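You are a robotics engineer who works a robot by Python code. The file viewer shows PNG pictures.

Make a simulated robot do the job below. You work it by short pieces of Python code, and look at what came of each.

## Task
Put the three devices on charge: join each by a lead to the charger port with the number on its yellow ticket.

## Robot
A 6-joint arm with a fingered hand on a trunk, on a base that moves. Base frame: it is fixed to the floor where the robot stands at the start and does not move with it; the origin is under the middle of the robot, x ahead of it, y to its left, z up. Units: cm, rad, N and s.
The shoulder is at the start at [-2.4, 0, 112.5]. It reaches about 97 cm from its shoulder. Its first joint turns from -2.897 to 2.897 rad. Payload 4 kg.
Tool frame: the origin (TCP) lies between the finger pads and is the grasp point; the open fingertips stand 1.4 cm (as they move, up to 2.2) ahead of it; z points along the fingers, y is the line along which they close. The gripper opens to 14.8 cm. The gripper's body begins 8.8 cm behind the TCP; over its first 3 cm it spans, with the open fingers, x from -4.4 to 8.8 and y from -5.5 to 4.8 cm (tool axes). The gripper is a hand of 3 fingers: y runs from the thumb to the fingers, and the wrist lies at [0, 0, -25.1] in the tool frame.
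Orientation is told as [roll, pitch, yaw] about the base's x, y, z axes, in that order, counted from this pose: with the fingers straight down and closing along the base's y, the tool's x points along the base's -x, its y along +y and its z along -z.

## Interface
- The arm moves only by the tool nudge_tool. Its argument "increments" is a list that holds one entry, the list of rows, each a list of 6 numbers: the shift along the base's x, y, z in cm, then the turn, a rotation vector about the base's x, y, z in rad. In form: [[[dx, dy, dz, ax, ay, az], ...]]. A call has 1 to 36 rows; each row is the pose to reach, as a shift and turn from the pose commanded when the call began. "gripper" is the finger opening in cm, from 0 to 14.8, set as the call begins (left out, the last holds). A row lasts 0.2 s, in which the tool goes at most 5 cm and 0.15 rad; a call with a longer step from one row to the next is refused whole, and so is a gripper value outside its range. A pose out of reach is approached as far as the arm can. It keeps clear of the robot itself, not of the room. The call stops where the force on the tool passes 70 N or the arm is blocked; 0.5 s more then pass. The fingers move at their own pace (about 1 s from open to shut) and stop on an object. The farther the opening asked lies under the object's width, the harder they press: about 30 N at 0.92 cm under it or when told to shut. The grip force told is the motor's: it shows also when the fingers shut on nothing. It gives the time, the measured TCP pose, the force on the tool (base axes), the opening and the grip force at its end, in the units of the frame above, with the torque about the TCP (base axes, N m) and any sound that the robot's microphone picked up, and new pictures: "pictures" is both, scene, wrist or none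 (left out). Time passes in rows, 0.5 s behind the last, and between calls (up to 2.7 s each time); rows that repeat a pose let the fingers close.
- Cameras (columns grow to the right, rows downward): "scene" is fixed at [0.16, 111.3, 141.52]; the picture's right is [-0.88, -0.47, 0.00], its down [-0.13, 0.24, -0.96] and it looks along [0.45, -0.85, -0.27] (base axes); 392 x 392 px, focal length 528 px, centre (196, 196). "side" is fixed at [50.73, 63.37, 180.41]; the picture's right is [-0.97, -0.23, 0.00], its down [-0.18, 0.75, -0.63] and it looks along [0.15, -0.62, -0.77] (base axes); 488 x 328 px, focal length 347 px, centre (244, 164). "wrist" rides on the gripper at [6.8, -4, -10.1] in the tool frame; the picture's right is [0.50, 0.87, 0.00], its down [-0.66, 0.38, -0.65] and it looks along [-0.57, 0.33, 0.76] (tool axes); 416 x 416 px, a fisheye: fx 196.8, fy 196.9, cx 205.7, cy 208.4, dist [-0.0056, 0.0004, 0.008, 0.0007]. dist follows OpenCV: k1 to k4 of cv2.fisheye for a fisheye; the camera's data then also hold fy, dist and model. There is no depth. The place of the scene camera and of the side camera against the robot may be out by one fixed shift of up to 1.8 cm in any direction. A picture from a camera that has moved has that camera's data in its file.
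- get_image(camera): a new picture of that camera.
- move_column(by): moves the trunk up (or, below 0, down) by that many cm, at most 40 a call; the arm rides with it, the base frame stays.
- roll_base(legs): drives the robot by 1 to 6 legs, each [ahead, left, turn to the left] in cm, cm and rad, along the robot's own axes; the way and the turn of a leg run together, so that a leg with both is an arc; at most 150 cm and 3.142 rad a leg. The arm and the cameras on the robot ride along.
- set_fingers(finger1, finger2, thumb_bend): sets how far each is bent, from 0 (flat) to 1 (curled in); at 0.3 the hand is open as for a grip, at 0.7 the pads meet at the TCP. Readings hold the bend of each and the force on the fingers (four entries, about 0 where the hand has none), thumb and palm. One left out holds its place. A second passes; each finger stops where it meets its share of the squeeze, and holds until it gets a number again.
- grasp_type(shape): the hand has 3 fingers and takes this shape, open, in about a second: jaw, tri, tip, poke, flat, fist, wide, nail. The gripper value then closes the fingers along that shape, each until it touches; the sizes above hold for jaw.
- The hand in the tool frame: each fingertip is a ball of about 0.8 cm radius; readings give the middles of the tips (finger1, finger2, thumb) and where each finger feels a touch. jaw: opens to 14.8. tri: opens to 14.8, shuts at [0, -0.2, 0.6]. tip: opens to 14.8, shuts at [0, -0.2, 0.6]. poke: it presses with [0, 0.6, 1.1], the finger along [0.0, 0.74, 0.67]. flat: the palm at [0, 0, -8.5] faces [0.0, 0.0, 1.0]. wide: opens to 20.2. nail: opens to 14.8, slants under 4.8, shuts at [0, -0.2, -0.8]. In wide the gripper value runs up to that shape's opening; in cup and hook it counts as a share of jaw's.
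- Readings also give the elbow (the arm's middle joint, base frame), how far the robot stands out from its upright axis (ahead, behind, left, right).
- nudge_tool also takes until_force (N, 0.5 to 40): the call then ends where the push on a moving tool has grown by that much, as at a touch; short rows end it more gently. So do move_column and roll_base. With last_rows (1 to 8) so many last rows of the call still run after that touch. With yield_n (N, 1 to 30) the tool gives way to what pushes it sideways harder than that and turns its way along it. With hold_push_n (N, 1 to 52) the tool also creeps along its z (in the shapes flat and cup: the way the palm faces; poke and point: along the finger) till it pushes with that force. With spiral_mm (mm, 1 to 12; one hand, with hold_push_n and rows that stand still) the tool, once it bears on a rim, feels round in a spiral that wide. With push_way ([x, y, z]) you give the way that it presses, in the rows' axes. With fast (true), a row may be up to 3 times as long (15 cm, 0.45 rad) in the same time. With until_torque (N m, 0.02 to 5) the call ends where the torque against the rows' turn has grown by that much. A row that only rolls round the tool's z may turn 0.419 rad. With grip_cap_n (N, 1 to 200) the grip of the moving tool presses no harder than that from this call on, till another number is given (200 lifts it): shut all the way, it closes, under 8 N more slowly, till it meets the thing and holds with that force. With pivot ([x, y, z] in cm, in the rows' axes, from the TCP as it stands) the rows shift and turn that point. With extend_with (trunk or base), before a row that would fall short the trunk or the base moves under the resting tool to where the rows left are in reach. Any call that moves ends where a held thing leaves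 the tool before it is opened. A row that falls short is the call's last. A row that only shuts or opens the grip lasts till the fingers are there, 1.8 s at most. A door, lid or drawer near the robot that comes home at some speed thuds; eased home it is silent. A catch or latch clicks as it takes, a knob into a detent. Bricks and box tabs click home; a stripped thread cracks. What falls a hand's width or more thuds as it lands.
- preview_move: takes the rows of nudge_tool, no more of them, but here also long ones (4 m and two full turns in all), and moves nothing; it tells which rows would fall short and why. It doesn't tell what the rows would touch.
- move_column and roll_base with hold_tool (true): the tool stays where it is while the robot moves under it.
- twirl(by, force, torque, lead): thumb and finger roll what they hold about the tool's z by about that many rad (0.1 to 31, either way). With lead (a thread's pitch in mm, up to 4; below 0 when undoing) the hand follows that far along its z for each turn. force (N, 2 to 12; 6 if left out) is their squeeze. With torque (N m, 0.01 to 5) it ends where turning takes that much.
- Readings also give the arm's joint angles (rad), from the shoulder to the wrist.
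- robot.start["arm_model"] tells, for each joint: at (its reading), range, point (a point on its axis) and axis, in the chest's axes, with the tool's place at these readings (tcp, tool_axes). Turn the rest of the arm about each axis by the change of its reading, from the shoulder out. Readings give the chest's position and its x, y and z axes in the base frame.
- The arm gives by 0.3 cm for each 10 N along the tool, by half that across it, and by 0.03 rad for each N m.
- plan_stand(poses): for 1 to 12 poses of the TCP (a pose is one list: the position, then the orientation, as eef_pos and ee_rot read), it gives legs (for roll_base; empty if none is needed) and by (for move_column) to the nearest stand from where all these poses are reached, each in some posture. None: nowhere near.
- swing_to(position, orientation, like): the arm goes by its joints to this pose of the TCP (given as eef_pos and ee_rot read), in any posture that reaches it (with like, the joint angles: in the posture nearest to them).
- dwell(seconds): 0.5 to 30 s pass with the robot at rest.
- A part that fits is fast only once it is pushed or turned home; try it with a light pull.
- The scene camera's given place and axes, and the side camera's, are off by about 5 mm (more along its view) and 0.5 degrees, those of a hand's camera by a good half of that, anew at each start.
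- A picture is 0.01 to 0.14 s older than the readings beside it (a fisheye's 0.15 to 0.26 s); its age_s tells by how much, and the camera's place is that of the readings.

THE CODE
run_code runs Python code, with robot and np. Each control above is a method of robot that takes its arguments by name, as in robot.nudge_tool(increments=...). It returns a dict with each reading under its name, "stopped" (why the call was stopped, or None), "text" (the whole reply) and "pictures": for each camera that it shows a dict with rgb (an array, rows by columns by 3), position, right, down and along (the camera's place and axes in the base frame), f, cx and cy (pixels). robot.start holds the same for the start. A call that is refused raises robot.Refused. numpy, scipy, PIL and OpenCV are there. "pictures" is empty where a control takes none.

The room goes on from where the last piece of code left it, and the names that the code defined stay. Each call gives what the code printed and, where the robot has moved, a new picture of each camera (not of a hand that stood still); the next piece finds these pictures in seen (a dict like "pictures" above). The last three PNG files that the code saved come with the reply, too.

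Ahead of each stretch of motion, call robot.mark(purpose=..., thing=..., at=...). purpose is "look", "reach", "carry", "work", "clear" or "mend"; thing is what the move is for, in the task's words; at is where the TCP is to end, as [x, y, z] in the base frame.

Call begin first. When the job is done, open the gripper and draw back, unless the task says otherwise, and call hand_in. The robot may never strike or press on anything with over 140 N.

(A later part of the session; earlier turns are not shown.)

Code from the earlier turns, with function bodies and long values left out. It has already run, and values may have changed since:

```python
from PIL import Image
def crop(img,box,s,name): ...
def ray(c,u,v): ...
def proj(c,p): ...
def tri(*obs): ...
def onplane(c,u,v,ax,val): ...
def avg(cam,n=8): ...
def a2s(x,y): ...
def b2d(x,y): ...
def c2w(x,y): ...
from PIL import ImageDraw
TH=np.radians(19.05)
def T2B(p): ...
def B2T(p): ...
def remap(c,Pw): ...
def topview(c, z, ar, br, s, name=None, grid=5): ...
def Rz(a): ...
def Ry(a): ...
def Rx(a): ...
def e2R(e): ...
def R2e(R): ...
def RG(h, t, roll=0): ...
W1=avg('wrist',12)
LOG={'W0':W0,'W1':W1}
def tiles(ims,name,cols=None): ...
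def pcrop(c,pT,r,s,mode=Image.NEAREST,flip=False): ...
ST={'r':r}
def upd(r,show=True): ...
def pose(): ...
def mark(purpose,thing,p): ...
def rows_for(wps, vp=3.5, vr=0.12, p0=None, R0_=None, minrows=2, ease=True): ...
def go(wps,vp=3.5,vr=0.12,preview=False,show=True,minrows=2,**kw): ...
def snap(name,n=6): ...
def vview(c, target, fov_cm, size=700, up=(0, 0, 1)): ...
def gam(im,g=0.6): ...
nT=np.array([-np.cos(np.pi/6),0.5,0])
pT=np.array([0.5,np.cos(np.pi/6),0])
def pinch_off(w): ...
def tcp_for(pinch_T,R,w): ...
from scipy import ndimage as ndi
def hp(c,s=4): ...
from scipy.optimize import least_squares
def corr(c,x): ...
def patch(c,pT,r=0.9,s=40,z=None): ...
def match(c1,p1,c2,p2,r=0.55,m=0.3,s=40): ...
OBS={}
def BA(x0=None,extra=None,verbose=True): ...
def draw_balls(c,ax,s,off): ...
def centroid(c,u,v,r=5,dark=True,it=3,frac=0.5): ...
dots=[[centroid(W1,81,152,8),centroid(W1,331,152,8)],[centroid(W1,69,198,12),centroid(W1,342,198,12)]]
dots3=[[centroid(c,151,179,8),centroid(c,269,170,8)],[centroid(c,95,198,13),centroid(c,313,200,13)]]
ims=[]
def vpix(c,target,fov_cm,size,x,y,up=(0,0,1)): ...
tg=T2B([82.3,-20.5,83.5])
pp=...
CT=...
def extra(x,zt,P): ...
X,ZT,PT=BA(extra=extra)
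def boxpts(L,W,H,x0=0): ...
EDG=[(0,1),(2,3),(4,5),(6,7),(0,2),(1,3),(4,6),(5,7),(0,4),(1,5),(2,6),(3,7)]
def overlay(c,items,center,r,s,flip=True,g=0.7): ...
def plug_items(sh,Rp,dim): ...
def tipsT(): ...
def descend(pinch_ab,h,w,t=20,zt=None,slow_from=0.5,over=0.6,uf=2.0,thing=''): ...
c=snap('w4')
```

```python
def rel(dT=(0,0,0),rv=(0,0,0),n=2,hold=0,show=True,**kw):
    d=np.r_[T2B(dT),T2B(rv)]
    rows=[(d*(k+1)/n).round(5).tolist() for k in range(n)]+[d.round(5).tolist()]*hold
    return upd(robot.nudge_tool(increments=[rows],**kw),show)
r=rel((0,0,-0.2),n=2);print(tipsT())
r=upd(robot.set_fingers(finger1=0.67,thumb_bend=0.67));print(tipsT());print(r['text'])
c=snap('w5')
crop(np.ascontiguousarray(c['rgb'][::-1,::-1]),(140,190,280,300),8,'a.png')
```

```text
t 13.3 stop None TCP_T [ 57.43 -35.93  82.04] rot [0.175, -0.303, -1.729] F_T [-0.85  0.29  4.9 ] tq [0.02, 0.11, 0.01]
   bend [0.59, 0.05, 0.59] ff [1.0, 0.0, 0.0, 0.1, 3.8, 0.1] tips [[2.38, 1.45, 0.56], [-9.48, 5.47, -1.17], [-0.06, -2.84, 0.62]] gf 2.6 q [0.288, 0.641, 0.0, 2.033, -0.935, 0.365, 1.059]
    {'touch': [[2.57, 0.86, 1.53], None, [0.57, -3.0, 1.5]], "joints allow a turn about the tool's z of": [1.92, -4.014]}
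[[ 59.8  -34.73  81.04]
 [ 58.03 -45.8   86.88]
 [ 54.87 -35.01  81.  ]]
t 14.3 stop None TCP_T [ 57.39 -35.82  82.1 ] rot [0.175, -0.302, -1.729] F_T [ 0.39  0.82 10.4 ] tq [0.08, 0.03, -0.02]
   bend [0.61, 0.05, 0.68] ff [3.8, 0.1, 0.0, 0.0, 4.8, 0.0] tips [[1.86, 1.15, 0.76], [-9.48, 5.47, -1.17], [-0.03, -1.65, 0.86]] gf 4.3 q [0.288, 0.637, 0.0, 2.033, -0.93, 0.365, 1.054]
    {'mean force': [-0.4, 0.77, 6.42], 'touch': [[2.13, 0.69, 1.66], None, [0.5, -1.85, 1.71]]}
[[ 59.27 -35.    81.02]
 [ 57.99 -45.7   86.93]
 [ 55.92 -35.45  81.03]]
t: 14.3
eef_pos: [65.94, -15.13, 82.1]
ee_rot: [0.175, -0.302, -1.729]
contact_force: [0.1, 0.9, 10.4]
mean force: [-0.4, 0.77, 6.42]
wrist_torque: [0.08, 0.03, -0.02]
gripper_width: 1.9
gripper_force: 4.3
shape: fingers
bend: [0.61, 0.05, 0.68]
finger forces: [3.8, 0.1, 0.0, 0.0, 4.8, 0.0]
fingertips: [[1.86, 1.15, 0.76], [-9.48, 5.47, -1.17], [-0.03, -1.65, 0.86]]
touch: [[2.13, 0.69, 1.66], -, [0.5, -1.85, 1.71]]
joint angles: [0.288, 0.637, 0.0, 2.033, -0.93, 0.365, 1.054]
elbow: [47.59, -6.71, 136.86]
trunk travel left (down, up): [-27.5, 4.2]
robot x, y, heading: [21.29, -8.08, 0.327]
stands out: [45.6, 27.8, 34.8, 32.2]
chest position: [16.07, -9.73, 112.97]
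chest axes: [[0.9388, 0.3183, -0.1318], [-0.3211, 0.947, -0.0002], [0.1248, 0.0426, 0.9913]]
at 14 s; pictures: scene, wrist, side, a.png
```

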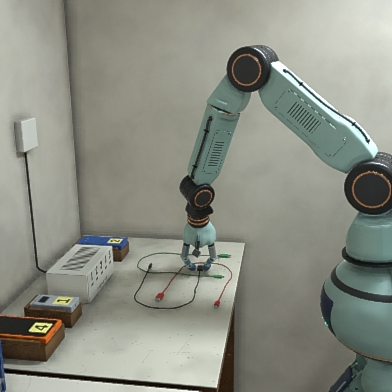

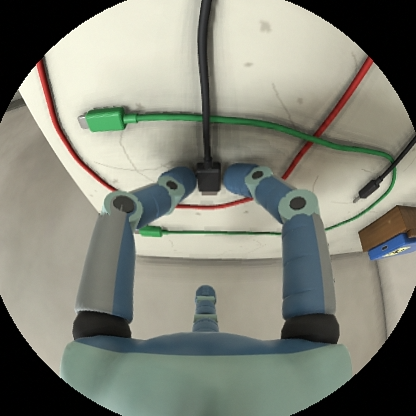

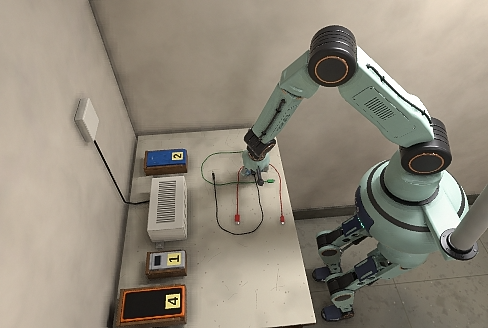

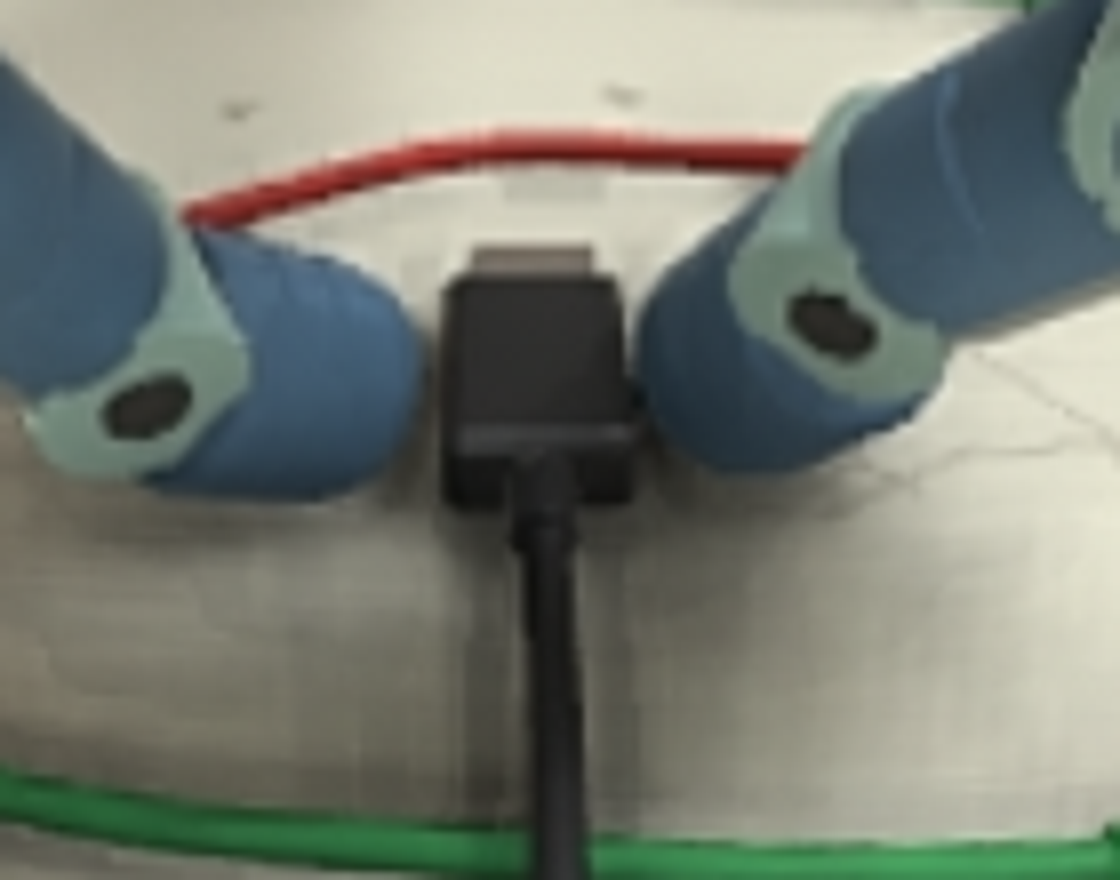

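```python
r=upd(robot.dwell(seconds=0.5));print(tipsT())
p,R=pose()
for t in r['touch']:
    if t:print(B2T(p+R@np.array(t)))
print(robot.get_image(camera='wrist').keys())
```

```text
t 14.8 stop None TCP_T [ 57.38 -35.83  82.1 ] rot [0.175, -0.302, -1.729] F_T [0.2  0.57 8.8 ] tq [0.05, 0.02, -0.02]
   bend [0.61, 0.05, 0.68] ff [3.9, 0.0, 0.1, 0.0, 4.9, 0.1] tips [[1.86, 1.15, 0.76], [-9.48, 5.47, -1.17], [-0.03, -1.65, 0.86]] gf 3.9 q [0.288, 0.637, 0.0, 2.033, -0.93, 0.365, 1.054]
    {'mean force': [0.03, 0.79, 8.5], 'touch': [[2.07, 0.67, 1.72], None, [0.46, -1.85, 1.8]]}
[[ 59.25 -35.    81.02]
 [ 57.98 -45.7   86.93]
 [ 55.9  -35.46  81.03]]
[ 58.93 -34.95  79.98]
[ 55.96 -35.28  79.96]
dict_keys(['stopped', 'text', 'taken', 'pictures'])
at 15 s; pictures: scene, wrist, side
```

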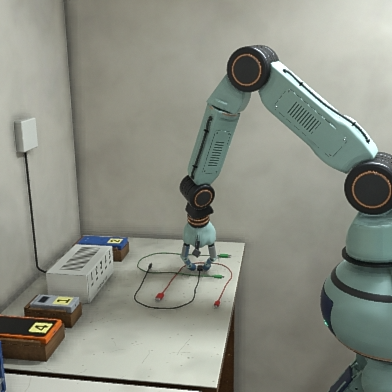

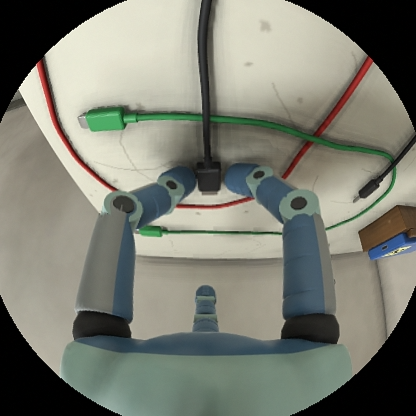

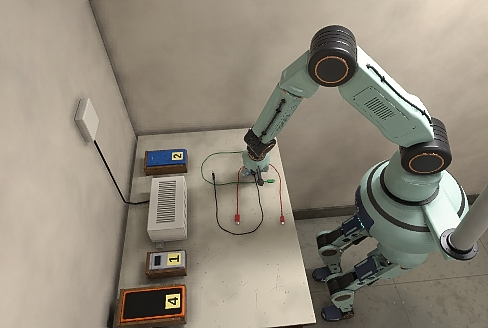

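```python
def touches():
    p,R=pose();return [None if not t else B2T(p+R@np.array(t)).round(2).tolist() for t in ST['r'].get('touch',[])]
def zoom(c,name='a.png',g=0.8):
    gam(Image.fromarray(np.ascontiguousarray(c['rgb'][::-1,::-1])).crop((140,180,280,290)).resize((1120,880),Image.BICUBIC),g).save(name)
r=rel((0,0,0.2),n=1);print(tipsT(),touches())
r=upd(robot.set_fingers(finger1=0.74,thumb_bend=0.70));print(tipsT(),touches())
c=snap('w6');zoom(c)
```

```text
t 15.3 stop None TCP_T [ 57.42 -36.12  82.14] rot [0.175, -0.302, -1.729] F_T [-0.34  0.86  6.1 ] tq [0.06, 0.0, -0.01]
   bend [0.6, 0.05, 0.68] ff [2.9, 0.0, 0.1, 0.0, 3.1, 0.0] tips [[2.13, 1.22, 0.91], [-9.48, 5.47, -1.17], [-0.02, -1.77, 1.01]] gf 3.0 q [0.29, 0.635, 0.0, 2.033, -0.927, 0.365, 1.049]
    {'touch': [[2.2, 0.78, 1.73], None, [0.46, -1.99, 1.77]], "joints allow a turn about the tool's z of": [1.92, -4.014]}
[[ 59.48 -35.14  80.85]
 [ 58.02 -45.99  86.97]
 [ 55.84 -35.74  80.9 ]] [[59.13, -35.18, 79.99], None, [55.87, -35.5, 80.01]]
t 16.3 stop None TCP_T [ 57.42 -35.91  82.18] rot [0.176, -0.303, -1.729] F_T [1.49 0.33 5.3 ] tq [0.03, -0.02, 0.0]
   bend [0.67, 0.05, 0.69] ff [5.1, 0.0, 0.0, 0.1, 3.4, 0.0] tips [[1.01, 0.9, 0.67], [-9.48, 5.47, -1.17], [0.02, -0.87, 0.59]] gf 4.4 q [0.288, 0.637, 0.0, 2.032, -0.932, 0.367, 1.054]
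    {'mean force': [0.52, 0.14, 2.89], 'touch': [[0.94, 0.48, 0.85], None, [0.33, -0.85, 1.21]]}
[[ 58.69 -35.66  81.4 ]
 [ 58.03 -45.78  87.02]
 [ 56.67 -35.73  81.47]] [[58.29, -35.61, 81.18], None, [56.83, -35.69, 80.8]]
at 16 s; pictures: scene, wrist, side, a.png
```

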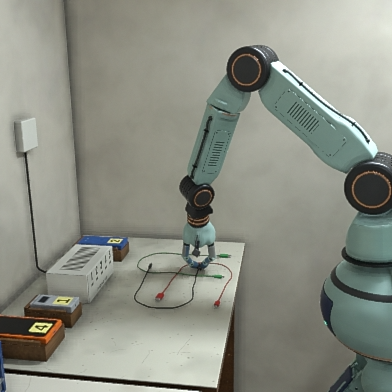

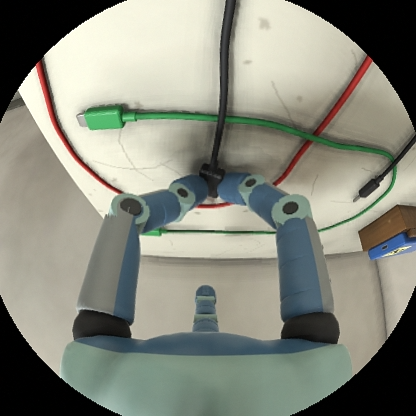

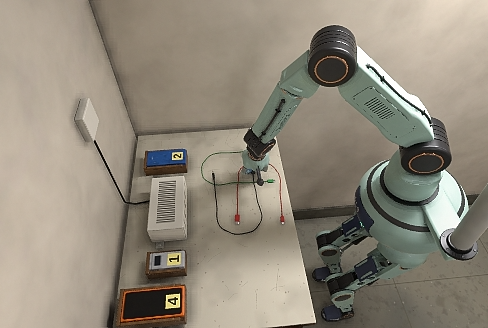

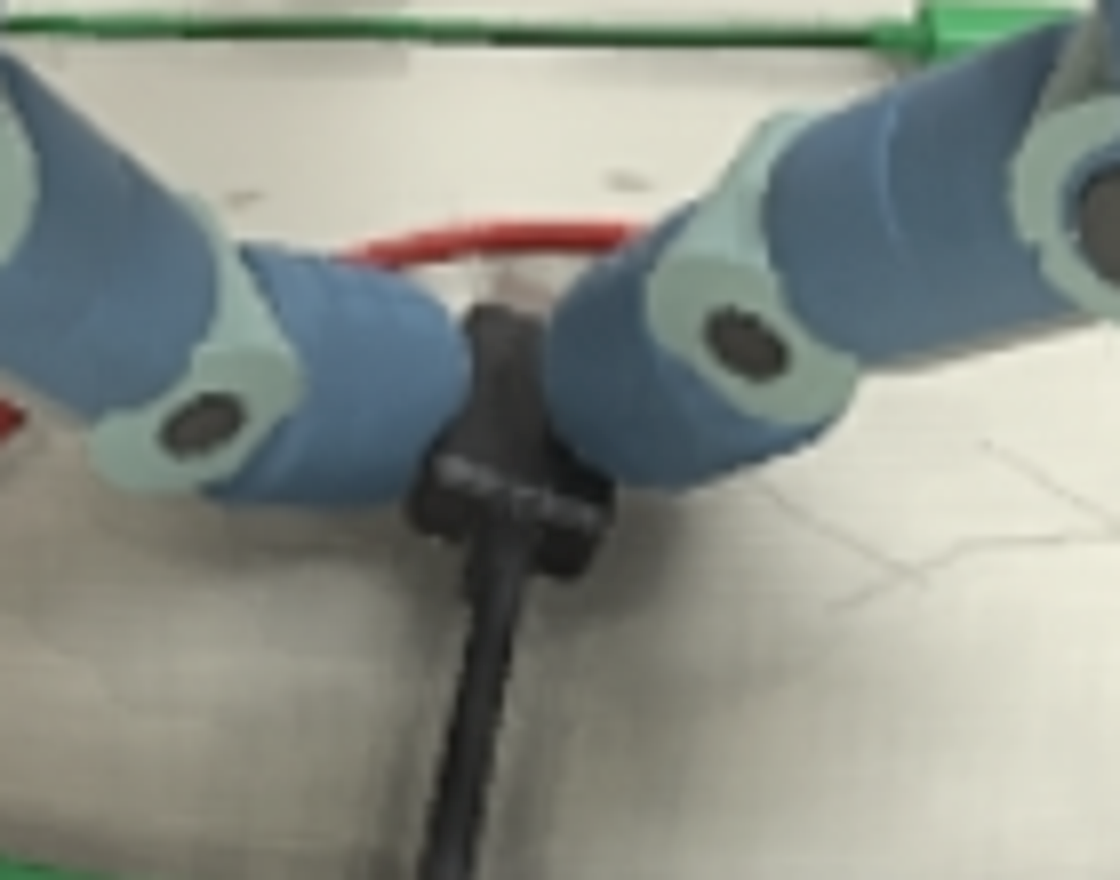

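```python
mark('mend','black lead, USB-A plug',pose()[0])
r=upd(robot.set_fingers(finger1=0.625,thumb_bend=0.625));print(tipsT(),touches())
c=snap('w7');zoom(c)
ZT=79.98
topview(corr(c,X),ZT+0.8,(54,61),(-40,-31),100,'b.png',grid=1)
```

```text
t 17.5 stop None TCP_T [ 57.36 -36.13  82.02] rot [0.175, -0.303, -1.729] F_T [-0.23 -0.35  0.8 ] tq [-0.02, -0.01, 0.03]
   bend [0.62, 0.05, 0.62] ff [0.1, 0.1, 0.1, 0.0, 0.0, 0.1] tips [[2.04, 1.19, 0.5], [-9.48, 5.47, -1.17], [0.03, -2.33, 0.59]] gf 0.0 q [0.288, 0.641, 0.0, 2.032, -0.935, 0.365, 1.058]
    {'mean force': [0.29, 0.26, 1.31]}
[[ 59.35 -35.08  81.14]
 [ 57.96 -46.    86.86]
 [ 55.3  -35.33  81.07]] []
at 17 s; pictures: scene, wrist, side, a.png, b.png
```

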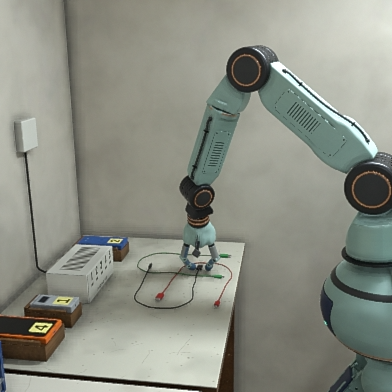

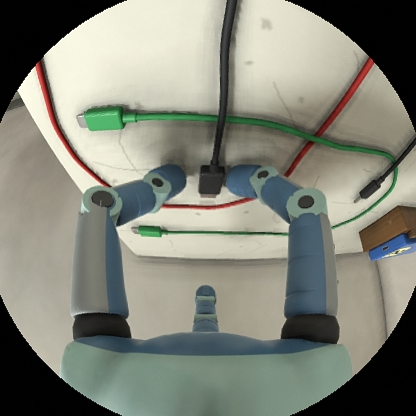

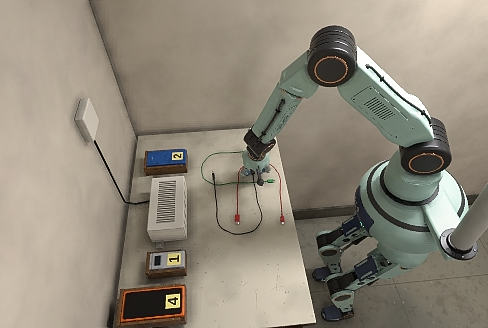

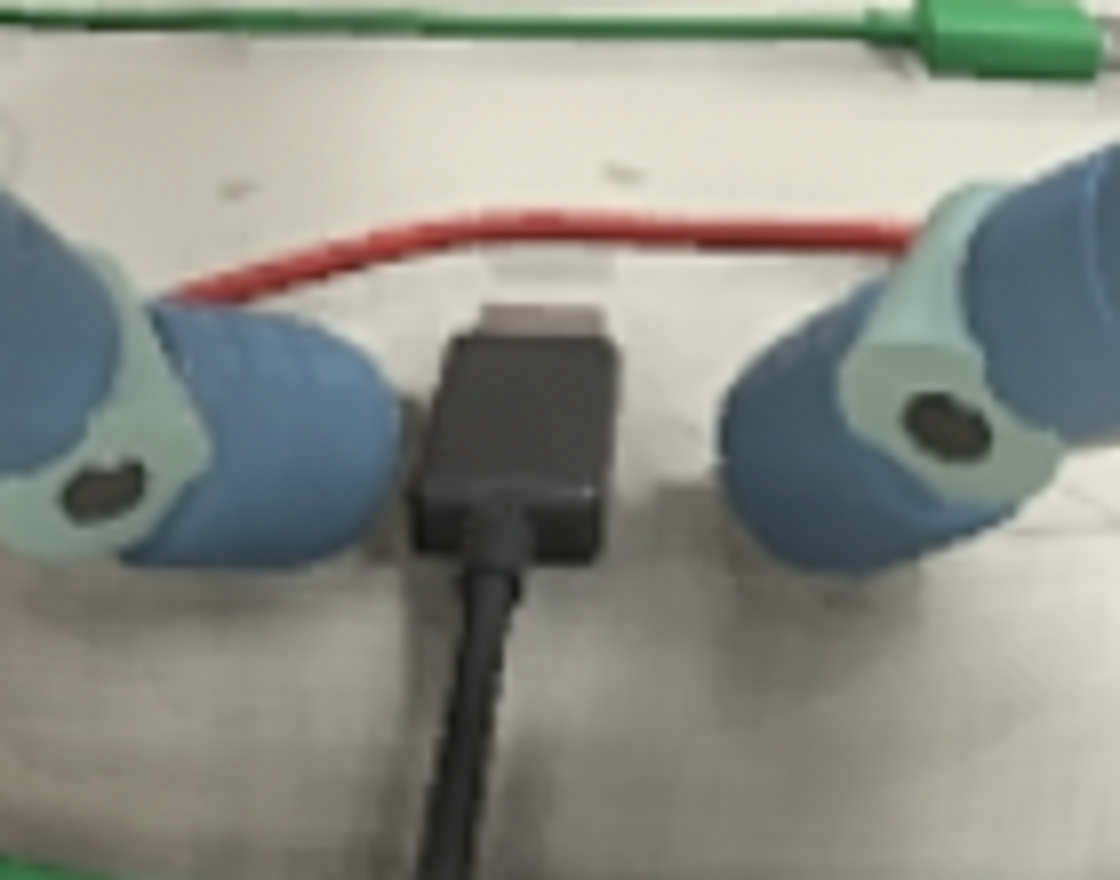

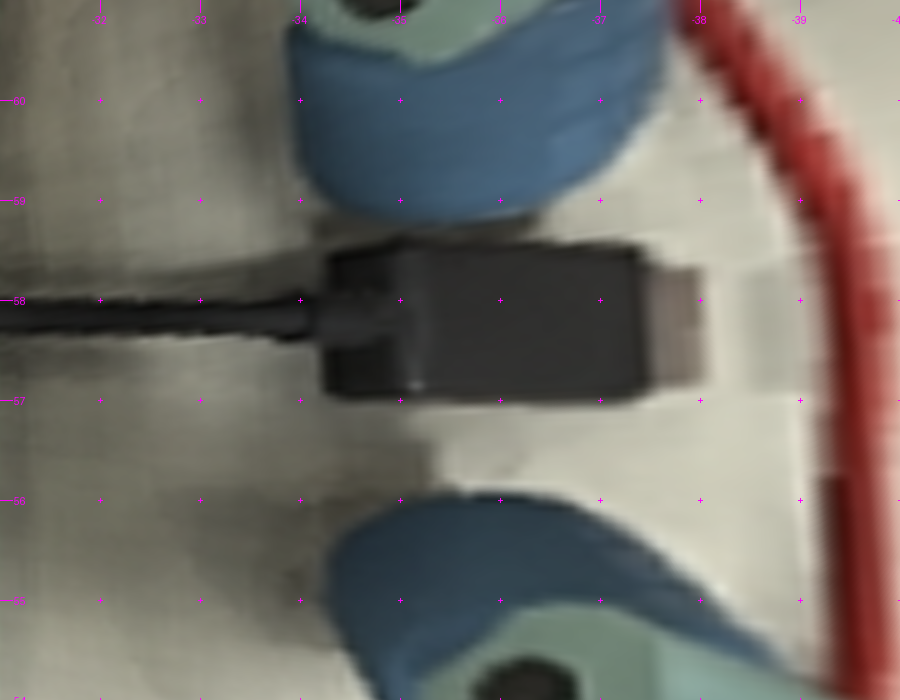

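```python
for k in ('w2','w3','w4','w5','w6','w7'):
    c=LOG[k];print(k,'cam',B2T(c['position']),'tcp',B2T(c['tcp']),'rel',(c['R'].T@(c['position']-c['tcp'])).round(3),(c['R'].T@c['along']).round(4).tolist())
    cc=corr(c,X)
    out=[]
    for n in ('t1','t3','t4','t8','t9','t11'):
        p=B2T(PT[n]);p[2]=ZT
        o=OBS[n][1];p3=B2T(onplane(corr(LOG['w3'],X),o[1],o[2],2,ZT))
        q,sc=match(corr(LOG['w3'],X),p3,cc,p3,m=0.5)
        out.append((n,(q-p3)[:2].round(2).tolist(),round(float(sc),2)))
    print('   ',out)
for i in range(3):
    g=robot.get_image(camera='wrist');print(g['pictures']['wrist']['position'],g['text'])
```

```text
w2 cam [ 50.54 -30.11 104.82] tcp [ 58.96 -35.94  97.09] rel [  6.81  -3.98 -10.12] [-0.5661, 0.3271, 0.7567]
    [('t1', [0.0, 0.1], 0.83), ('t3', [0.02, 0.05], 0.97), ('t4', [0.15, 0.08], 0.99), ('t8', [0.15, 0.02], 0.95), ('t9', [0.1, 0.08], 0.83), ('t11', [-0.03, 0.23], 0.76)]
w3 cam [ 57.21 -25.18  91.71] tcp [ 57.67 -36.09  84.95] rel [  6.82  -4.03 -10.1 ] [-0.5642, 0.3259, 0.7587]
    [('t1', [0.0, 0.0], 0.77), ('t3', [0.0, 0.0], 0.99), ('t4', [0.0, 0.0], 1.0), ('t8', [0.0, 0.0], 1.0), ('t9', [0.0, 0.0], 0.94), ('t11', [0.0, -0.02], 0.92)]
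w4 cam [ 56.72 -25.08  88.87] tcp [ 57.47 -35.93  82.07] rel [  6.77  -4.08 -10.1 ] [-0.5652, 0.33, 0.756]
    [('t1', [-0.08, -0.05], 0.89), ('t3', [-0.12, -0.02], 0.98), ('t4', [-0.08, -0.42], 0.95), ('t8', [-0.42, 0.5], 0.38), ('t9', [-0.5, 0.0], 0.53), ('t11', [0.03, -0.15], 0.81)]
w5 cam [ 56.71 -25.11  88.95] tcp [ 57.39 -35.82  82.1 ] rel [  6.68  -3.95 -10.1 ] [-0.5659, 0.3282, 0.7563]
    [('t1', [-0.02, -0.12], 0.87), ('t3', [-0.08, -0.12], 0.99), ('t4', [-0.05, -0.5], 0.94), ('t8', [-0.2, -0.35], 0.95), ('t9', [0.33, -0.02], 0.72), ('t11', [0.08, -0.2], 0.86)]
w6 cam [ 56.83 -25.16  89.  ] tcp [ 57.42 -35.91  82.18] rel [  6.75  -3.88 -10.09] [-0.5664, 0.3309, 0.7548]
    [('t1', [0.1, -0.12], 0.86), ('t3', [0.05, -0.1], 0.56), ('t4', [0.05, -0.5], 0.7), ('t8', [-0.12, -0.4], 0.96), ('t9', [-0.05, -0.35], 0.89), ('t11', [0.28, -0.27], 0.89)]
w7 cam [ 56.75 -25.06  88.86] tcp [ 57.36 -36.13  82.02] rel [  7.01  -4.04 -10.22] [-0.5645, 0.3301, 0.7566]
    [('t1', [0.05, 0.05], 0.86), ('t3', [0.0, 0.05], 0.58), ('t4', [0.02, -0.35], 0.96), ('t8', [-0.15, -0.17], 0.8), ('t9', [-0.38, -0.48], 0.62), ('t11', [0.15, 0.0], 0.83)]
[61.82 -5.16 88.86] taken
[61.82 -5.16 88.86] taken
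[61.82 -5.16 88.86] taken
at 17 s; pictures: none, as the robot has not moved
```

```python
for k in ('w4','w5','w7'):
    cc=corr(LOG[k],X)
    for n in ('t0','t1','t2','t3','t4','t8','t11','t10','t12'):
        o=OBS[n][1];p3=B2T(onplane(corr(LOG['w3'],X),o[1],o[2],2,ZT))
        uv=proj(cc,T2B(p3))
        if np.hypot(*(uv-[206,208]))>215 or uv[1]<8:continue
        q,sc=match(corr(LOG['w3'],X),p3,cc,p3,m=0.65)
        if sc>0.8 and np.abs(q-p3).max()<0.6:OBS[n].append((k,*proj(cc,T2B(q))));print(k,n,(q-p3)[:2],round(sc,2))
from scipy.sparse import lil_matrix
def BA2(verbose=True,fitf=True):
    names=list(OBS);views=sorted({o[0] for n in names for o in OBS[n]})
    P0=np.array([PT[n] if n in PT else tri(*[(corr(LOG[v],X),u,w) for v,u,w in OBS[n]])[0] for n in names]);nv=len(views)
    def res(y):
        x=y[:7];V=y[7:7+6*nv].reshape(nv,6);P=y[7+6*nv:].reshape(-1,3)
        C={v:corr(LOG[v],x+np.r_[V[i],0]) for i,v in enumerate(views)}
        o=[x[:3]/0.25,x[3:6]/0.008,[x[6]/(0.004 if fitf else 1e-6)],(V/np.array([.05]*3+[.002]*3)).ravel(),extra(x,0,0)*0.6]
        for n,p in zip(names,P):
            for v,u,w in OBS[n]:o.append((proj(C[v],p)-[u,w])/0.35)
            if n[0]=='t':o.append([(p[2]-ZT)/0.02])
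        return np.concatenate(o)
    s=least_squares(res,np.r_[np.zeros(7+6*nv),P0.ravel()],loss='soft_l1',x_scale='jac')
    sd=np.sqrt(np.diag(np.linalg.inv(s.jac.T@s.jac)))
    V=s.x[7:7+6*nv].reshape(nv,6)
    if verbose:
        print('dt',s.x[:3].round(3),sd[:3].round(3),'drot deg',np.degrees(s.x[3:6]),np.degrees(sd[3:6]),'f',s.x[6].round(4),'rms',np.sqrt(np.mean(s.fun**2)).round(2))
    global VN,PSD
    VN={v:np.r_[V[i],0] for i,v in enumerate(views)}
    PSD=dict(zip(names,sd[7+6*nv:].reshape(-1,3)))
    return s.x[:7],dict(zip(names,s.x[7+6*nv:].reshape(-1,3)))
X,PT=BA2()
def cam(k):return corr(LOG[k],X+VN.get(k,0))
for v in VN:print(v,VN[v][:3],np.degrees(VN[v][3:6]))
for i in range(4):print(B2T(PT['p%d'%(i+1)]))
dimA=(2.45,1.55,0.8,1.0,1.2,0.45)
def Rplug(h,pitch=0,roll=0):return Rz(TH+np.radians(h))@Ry(-np.radians(pitch))@Rx(np.radians(roll))
sh=T2B([57.5,-36.8,ZT+.4]);sh7=T2B([57.75,-37.2,ZT+.4])
tiles([overlay(cam(k),plug_items(s_,Rplug(h),dimA),s_,28,10) for k,s_,h in (('w2',sh,-86.5),('w3',sh,-86.5),('w4',sh,-86.5),('w7',sh7,-90.5))],'a.png',2)
```

```text
w4 t1 [-0.08 -0.05] 0.87
w4 t2 [-0.12  0.  ] 0.98
w4 t3 [-0.12 -0.02] 0.98
w4 t4 [-0.08 -0.42] 0.95
w4 t11 [ 0.05 -0.23] 0.82
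w5 t1 [-0.02 -0.12] 0.86
w5 t2 [-0.08 -0.07] 0.99
w5 t3 [-0.08 -0.12] 0.98
w5 t4 [-0.05 -0.52] 0.95
w5 t8 [-0.2  -0.35] 0.94
w5 t11 [ 0.08 -0.2 ] 0.85
w5 t12 [ 0.28 -0.23] 0.86
w7 t1 [0.05 0.05] 0.84
w7 t2 [-0.02  0.1 ] 0.93
w7 t4 [ 0.02 -0.35] 0.95
w7 t11 [0.15 0.  ] 0.83
dt [ 0.03 -0.27  0.18] [0.06 0.09 0.14] drot deg [-0.51  0.19 -0.32] [0.16 0.21 0.2 ] f 0.002 rms 0.57
W0 [-0.  0.  0.] [-0.02 -0.    0.01]
W1 [ 0.01  0.   -0.  ] [-0.01  0.1   0.  ]
w2 [-0.   -0.02 -0.01] [ 0.01 -0.07  0.03]
w3 [-0.04  0.05 -0.04] [-0.08  0.04 -0.34]
w4 [ 0.07 -0.01  0.03] [ 0.04  0.03 -0.02]
w5 [ 0.04 -0.06 -0.03] [0.05 0.01 0.02]
w7 [-0.02  0.01  0.11] [-0.02 -0.06  0.02]
[ 81.68 -13.33  84.19]
[ 81.62 -16.93  84.21]
[ 82.   -20.41  83.98]
[ 81.81 -24.1   84.14]
at 17 s; pictures: a.png
```

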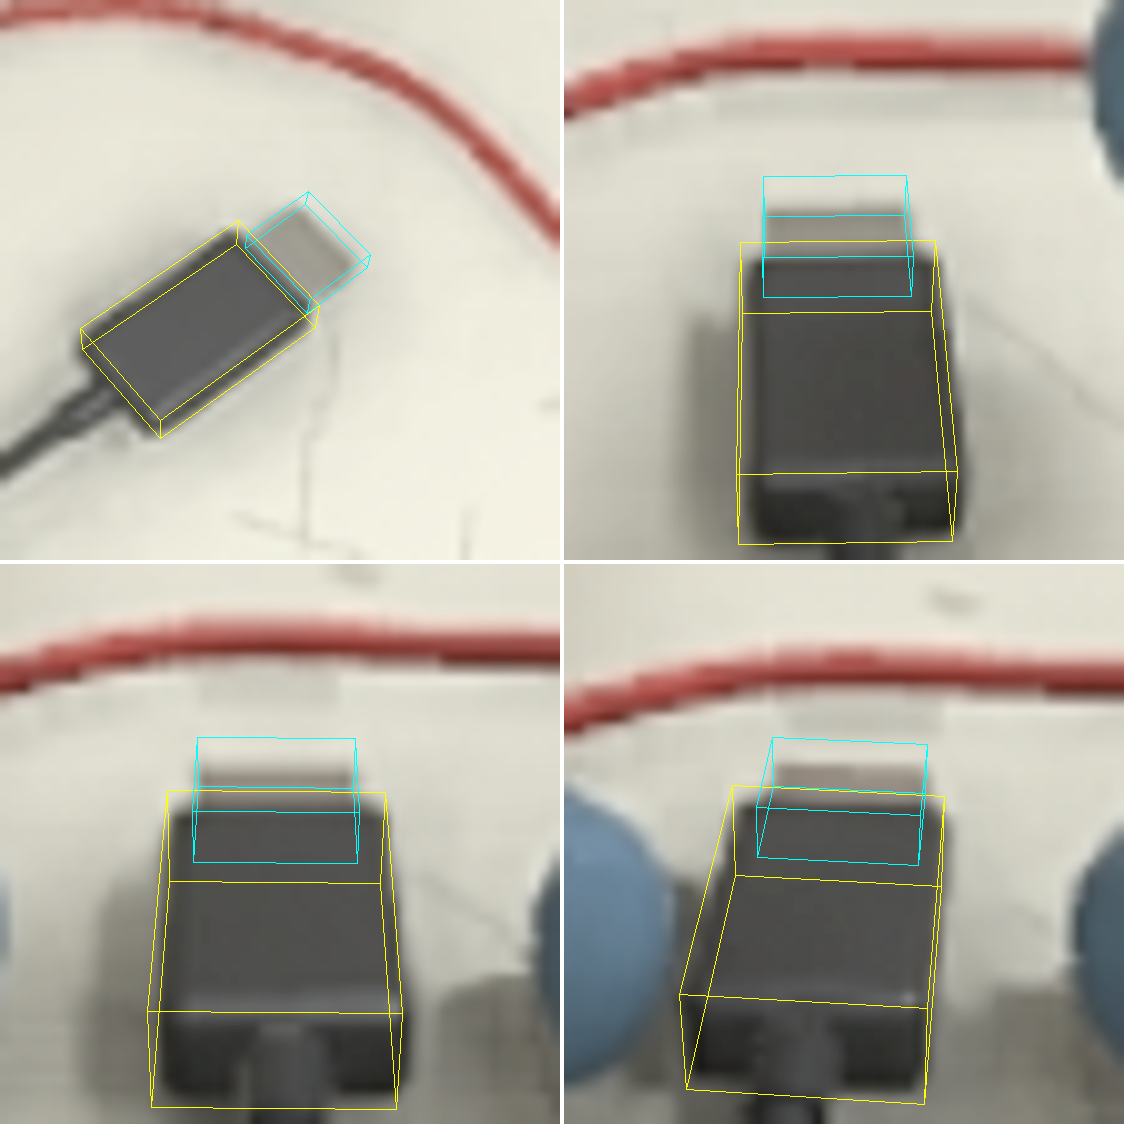

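```python
mark('reach','black lead, USB-A plug',pose()[0]+T2B([0.4,-0.45,-0.25]))
d=np.r_[T2B([0.36,-0.45,0]),0,0,np.radians(-4)]
rows=[(d*0.5).tolist(),d.tolist(),(d-[0,0,.12,0,0,0]).tolist(),(d-[0,0,.22,0,0,0]).tolist()]
r=upd(robot.nudge_tool(increments=[rows]));print(tipsT(),touches())
c=snap('w8');zoom(c)
```

```text
t 18.3 stop None TCP_T [ 57.72 -36.36  81.9 ] rot [0.177, -0.304, -1.793] F_T [-2.15 -0.42  5.  ] tq [0.03, 0.14, 0.02]
   bend [0.62, 0.05, 0.62] ff [0.0, 0.0, 0.1, 0.0, 4.7, 0.0] tips [[2.04, 1.19, 0.5], [-9.48, 5.47, -1.17], [0.03, -2.33, 0.59]] gf 3.0 q [0.291, 0.654, 0.0, 1.998, -0.866, 0.396, 1.045]
    {'touch': [None, None, [0.48, -2.32, 1.53]], "joints allow a turn about the tool's z of": [1.92, -4.014]}
[[ 59.77 -35.44  81.02]
 [ 57.69 -46.24  86.76]
 [ 55.72 -35.44  80.95]] [None, None, [55.95, -35.4, 79.93]]
at 18 s; pictures: scene, wrist, side, a.png
```

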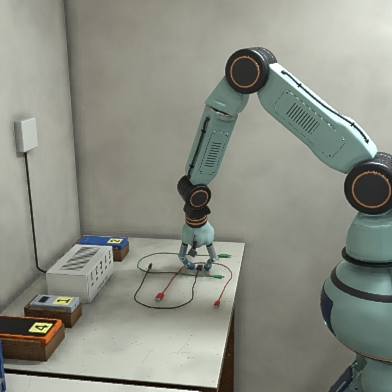

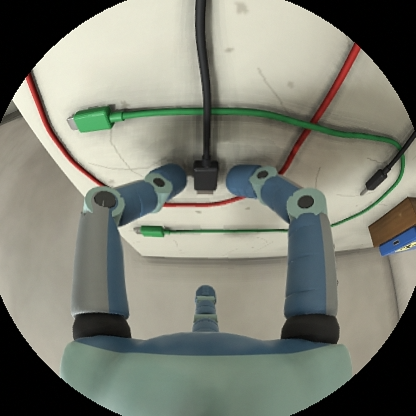

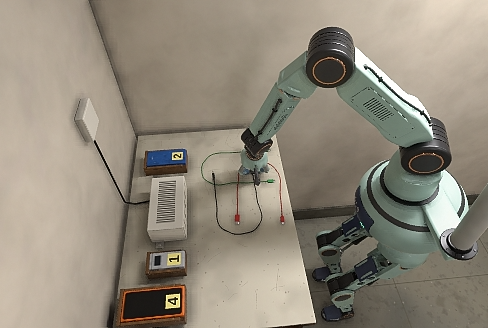

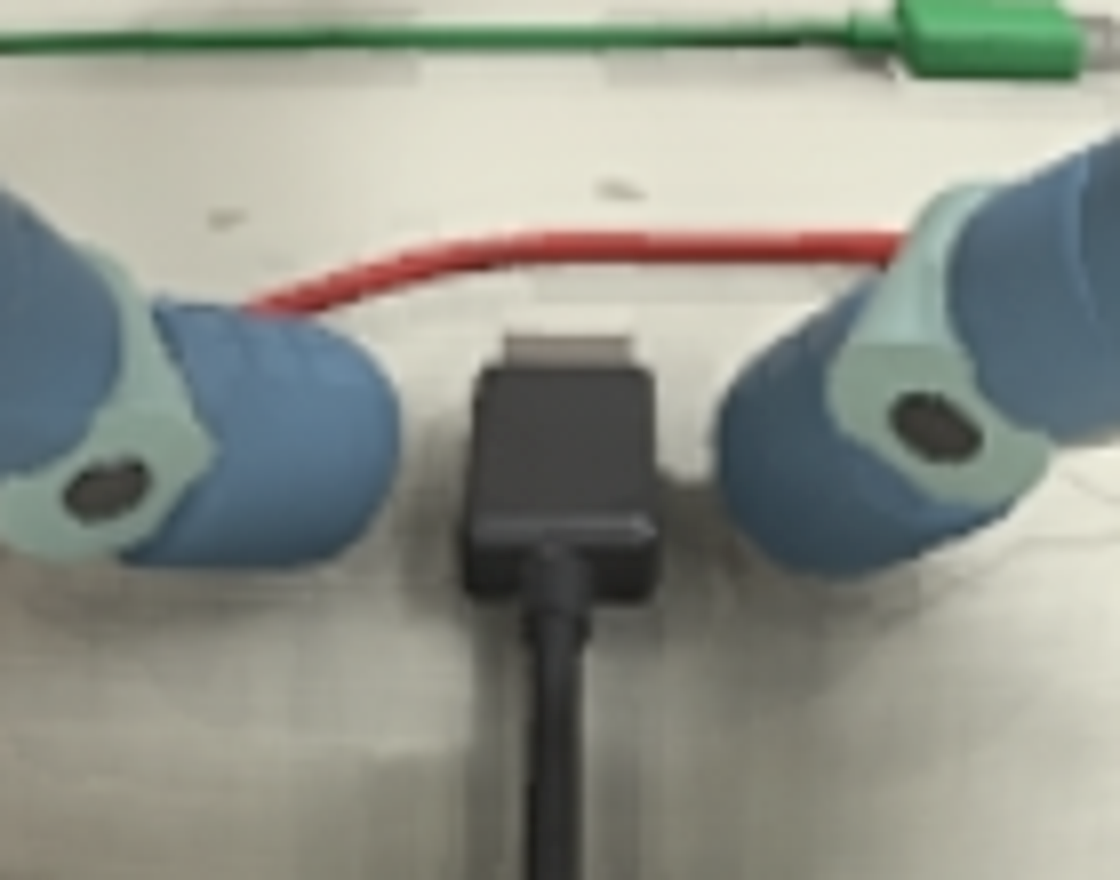

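```python
r=rel((0,0,0),(0,0.025,0),n=1);print(tipsT(),touches())
r=upd(robot.set_fingers(finger1=0.70,thumb_bend=0.70));print(tipsT(),touches())
c=snap('w9');zoom(c)
```

```text
t 19.0 stop None TCP_T [ 57.73 -36.37  81.83] rot [0.146, -0.312, -1.783] F_T [0.77 0.69 2.8 ] tq [0.03, -0.02, 0.0]
   bend [0.62, 0.05, 0.62] ff [2.0, 0.1, 0.0, 0.0, 0.7, 0.1] tips [[1.92, 1.15, 0.52], [-9.48, 5.47, -1.17], [0.03, -2.33, 0.59]] gf 1.7 q [0.29, 0.663, 0.0, 1.974, -0.798, 0.426, 0.97]
    {'touch': [[2.04, 0.65, 1.47], None, [0.39, -2.51, 1.52]], "joints allow a turn about the tool's z of": [1.92, -4.014]}
[[ 59.66 -35.53  80.91]
 [ 57.85 -46.29  86.6 ]
 [ 55.7  -35.44  80.94]] [[59.25, -35.51, 79.91], None, [55.69, -35.38, 79.93]]
t 20.3 stop None TCP_T [ 57.88 -36.25  82.05] rot [0.154, -0.311, -1.783] F_T [0.61 1.16 7.9 ] tq [0.03, -0.12, 0.06]
   bend [0.63, 0.05, 0.68] ff [15.8, 0.0, 0.0, 0.1, 9.3, 0.0] tips [[1.01, 1.52, 1.04], [-9.48, 5.47, -1.17], [-0.03, -0.49, 0.22]] gf 12.7 q [0.288, 0.656, 0.0, 1.979, -0.798, 0.424, 0.972]
    {'mean force': [-1.63, 1.66, 7.7], 'touch': [[1.03, 0.99, 1.55], None, [0.51, -0.64, 0.95]]}
[[ 59.67 -36.49  80.98]
 [ 57.99 -46.15  86.85]
 [ 57.43 -36.11  81.78]] [[59.21, -36.4, 80.42], None, [57.55, -35.85, 80.91]]
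at 20 s; pictures: scene, wrist, side, a.png
```

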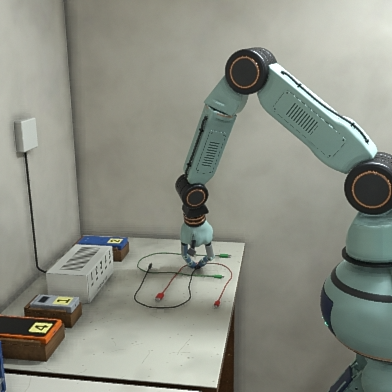

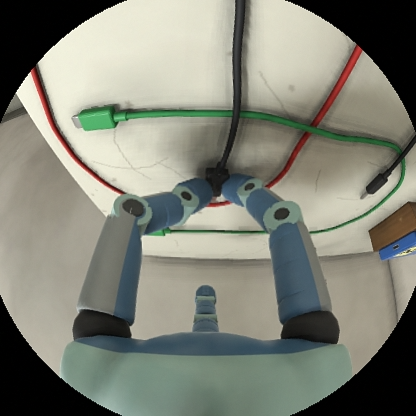

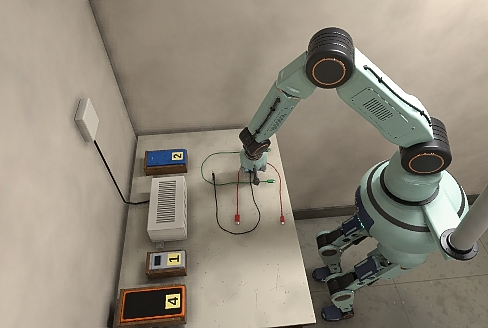

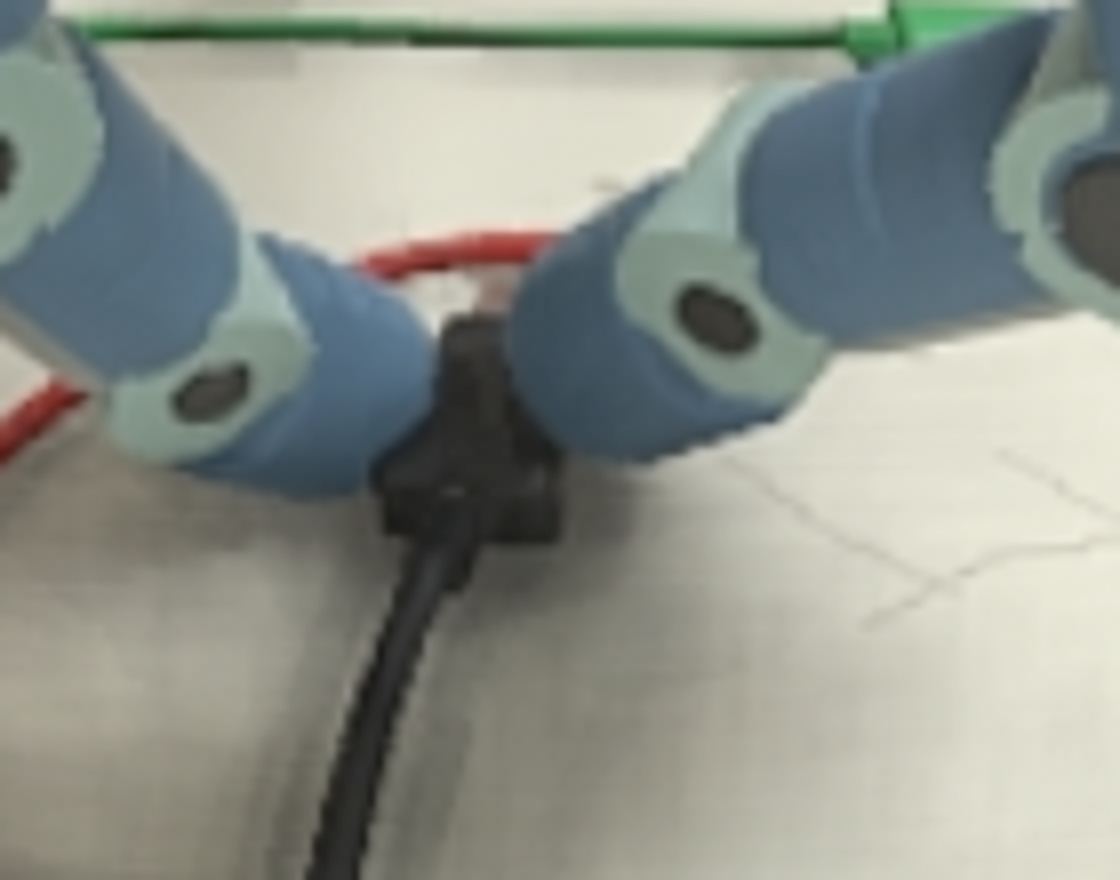

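```python
mark('mend','black lead, USB-A plug',pose()[0]+np.array([0,0,2.5]))
r=upd(robot.set_fingers(finger1=0.60,thumb_bend=0.60));print(tipsT(),touches())
R=RG(-90,10)
r=go([(T2B([58.2,-36.8,84.0]),R)],vp=1.2,vr=0.08)
r=upd(robot.grasp_type(shape='nail'))
r=rel((0,0,-0.5),n=2,hold=2,gripper=3.0);print(r['text'])
c=snap('w10');zoom(c)
D=avg('side',8);S=avg('scene',8)
tiles([pcrop(D,(58,-36,86),32,9,Image.BICUBIC),pcrop(S,(58,-36,86),32,9,Image.BICUBIC)],'b.png')
```

```text
t 21.6 stop None TCP_T [ 57.89 -36.25  82.01] rot [0.152, -0.31, -1.784] F_T [0.3  1.48 4.9 ] tq [0.06, -0.05, 0.03]
   bend [0.63, 0.05, 0.6] ff [4.8, 0.1, 0.0, 0.0, 0.1, 0.0] tips [[1.47, 1.35, 0.92], [-9.48, 5.47, -1.17], [0.0, -2.2, 0.31]] gf 2.3 q [0.29, 0.658, 0.0, 1.977, -0.798, 0.422, 0.972]
    {'mean force': [0.15, -0.35, 6.28], 'touch': [[1.69, 1.02, 1.87], None, None]}
[[ 59.76 -36.    80.89]
 [ 57.99 -46.16  86.79]
 [ 55.97 -35.31  81.4 ]] [[59.56, -35.99, 79.88], None, None]
t 23.1 stop None TCP_T [ 58.16 -37.06  83.89] rot [0.093, -0.159, -1.77] F_T [-1.    1.09 -0.6 ] tq [0.0, -0.04, -0.01]
   bend [0.6, 0.05, 0.6] ff [0.0, 0.1, 0.0, 0.0, 0.0, 0.1] tips [[2.41, 1.29, 0.63], [-9.48, 5.47, -1.17], [0.04, -2.71, 0.64]] gf 0.0 q [0.387, 0.611, 0.0, 1.946, -0.302, 0.41, 0.41]
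    {"joints allow a turn about the tool's z of": [2.618, -3.316]}
t 24.0 stop None TCP_T [ 58.16 -37.04  83.87] rot [0.091, -0.159, -1.77] F_T [ 0.32 -0.    0.8 ] tq [0.02, -0.03, -0.02]
   bend [0.31, 0.29, 0.32] ff [0.0, 0.1, 0.0, 0.1, 0.0, 0.0] tips [[7.07, 3.95, 0.73], [-7.21, 4.17, 0.58], [-0.03, -8.11, 0.6]] gf 0.0 q [0.387, 0.611, 0.0, 1.946, -0.304, 0.41, 0.412]
t 25.3 stop None TCP_T [ 58.07 -37.04  83.43] rot [0.091, -0.159, -1.77] F_T [-0.47  0.16  0.2 ] tq [0.02, -0.01, 0.01]
   bend [0.54, 0.52, 0.46] ff [0.0, 0.0, 0.1, 0.0, 0.0, 0.0] tips [[3.4, 1.99, 0.07], [-3.65, 2.1, 0.4], [-0.1, -5.0, 0.52]] gf 0.1 q [0.387, 0.623, 0.0, 1.944, -0.311, 0.4, 0.421]
    {'mean force': [0.05, 0.13, -0.07], "joints allow a turn about the tool's z of": [2.618, -3.316]}
t: 25.3
eef_pos: [66.98, -16.06, 83.43]
ee_rot: [0.091, -0.159, -1.77]
contact_force: [-0.5, 0.0, 0.2]
mean force: [0.05, 0.13, -0.07]
wrist_torque: [0.02, -0.01, 0.01]
gripper_width: 7.72
gripper_force: 0.1
shape: nail
bend: [0.54, 0.52, 0.46]
finger forces: [0.0, 0.0, 0.1, 0.0, 0.0, 0.0]
fingertips: [[3.4, 1.99, 0.07], [-3.65, 2.1, 0.4], [-0.1, -5.0, 0.52]]
joint angles: [0.387, 0.623, 0.0, 1.944, -0.311, 0.4, 0.421]
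elbow: [47.08, -9.2, 137.38]
joints allow a turn about the tool's z of: [2.618, -3.316]
trunk travel left (down, up): [-27.5, 4.2]
robot x, y, heading: [21.29, -8.08, 0.327]
stands out: [48.0, 27.8, 34.8, 29.1]
chest position: [16.07, -9.79, 112.89]
chest axes: [[0.9387, 0.3183, -0.1322], [-0.3211, 0.947, 0.0], [0.1252, 0.0425, 0.9912]]
at 26 s; pictures: scene, wrist, side, a.png, b.png
```

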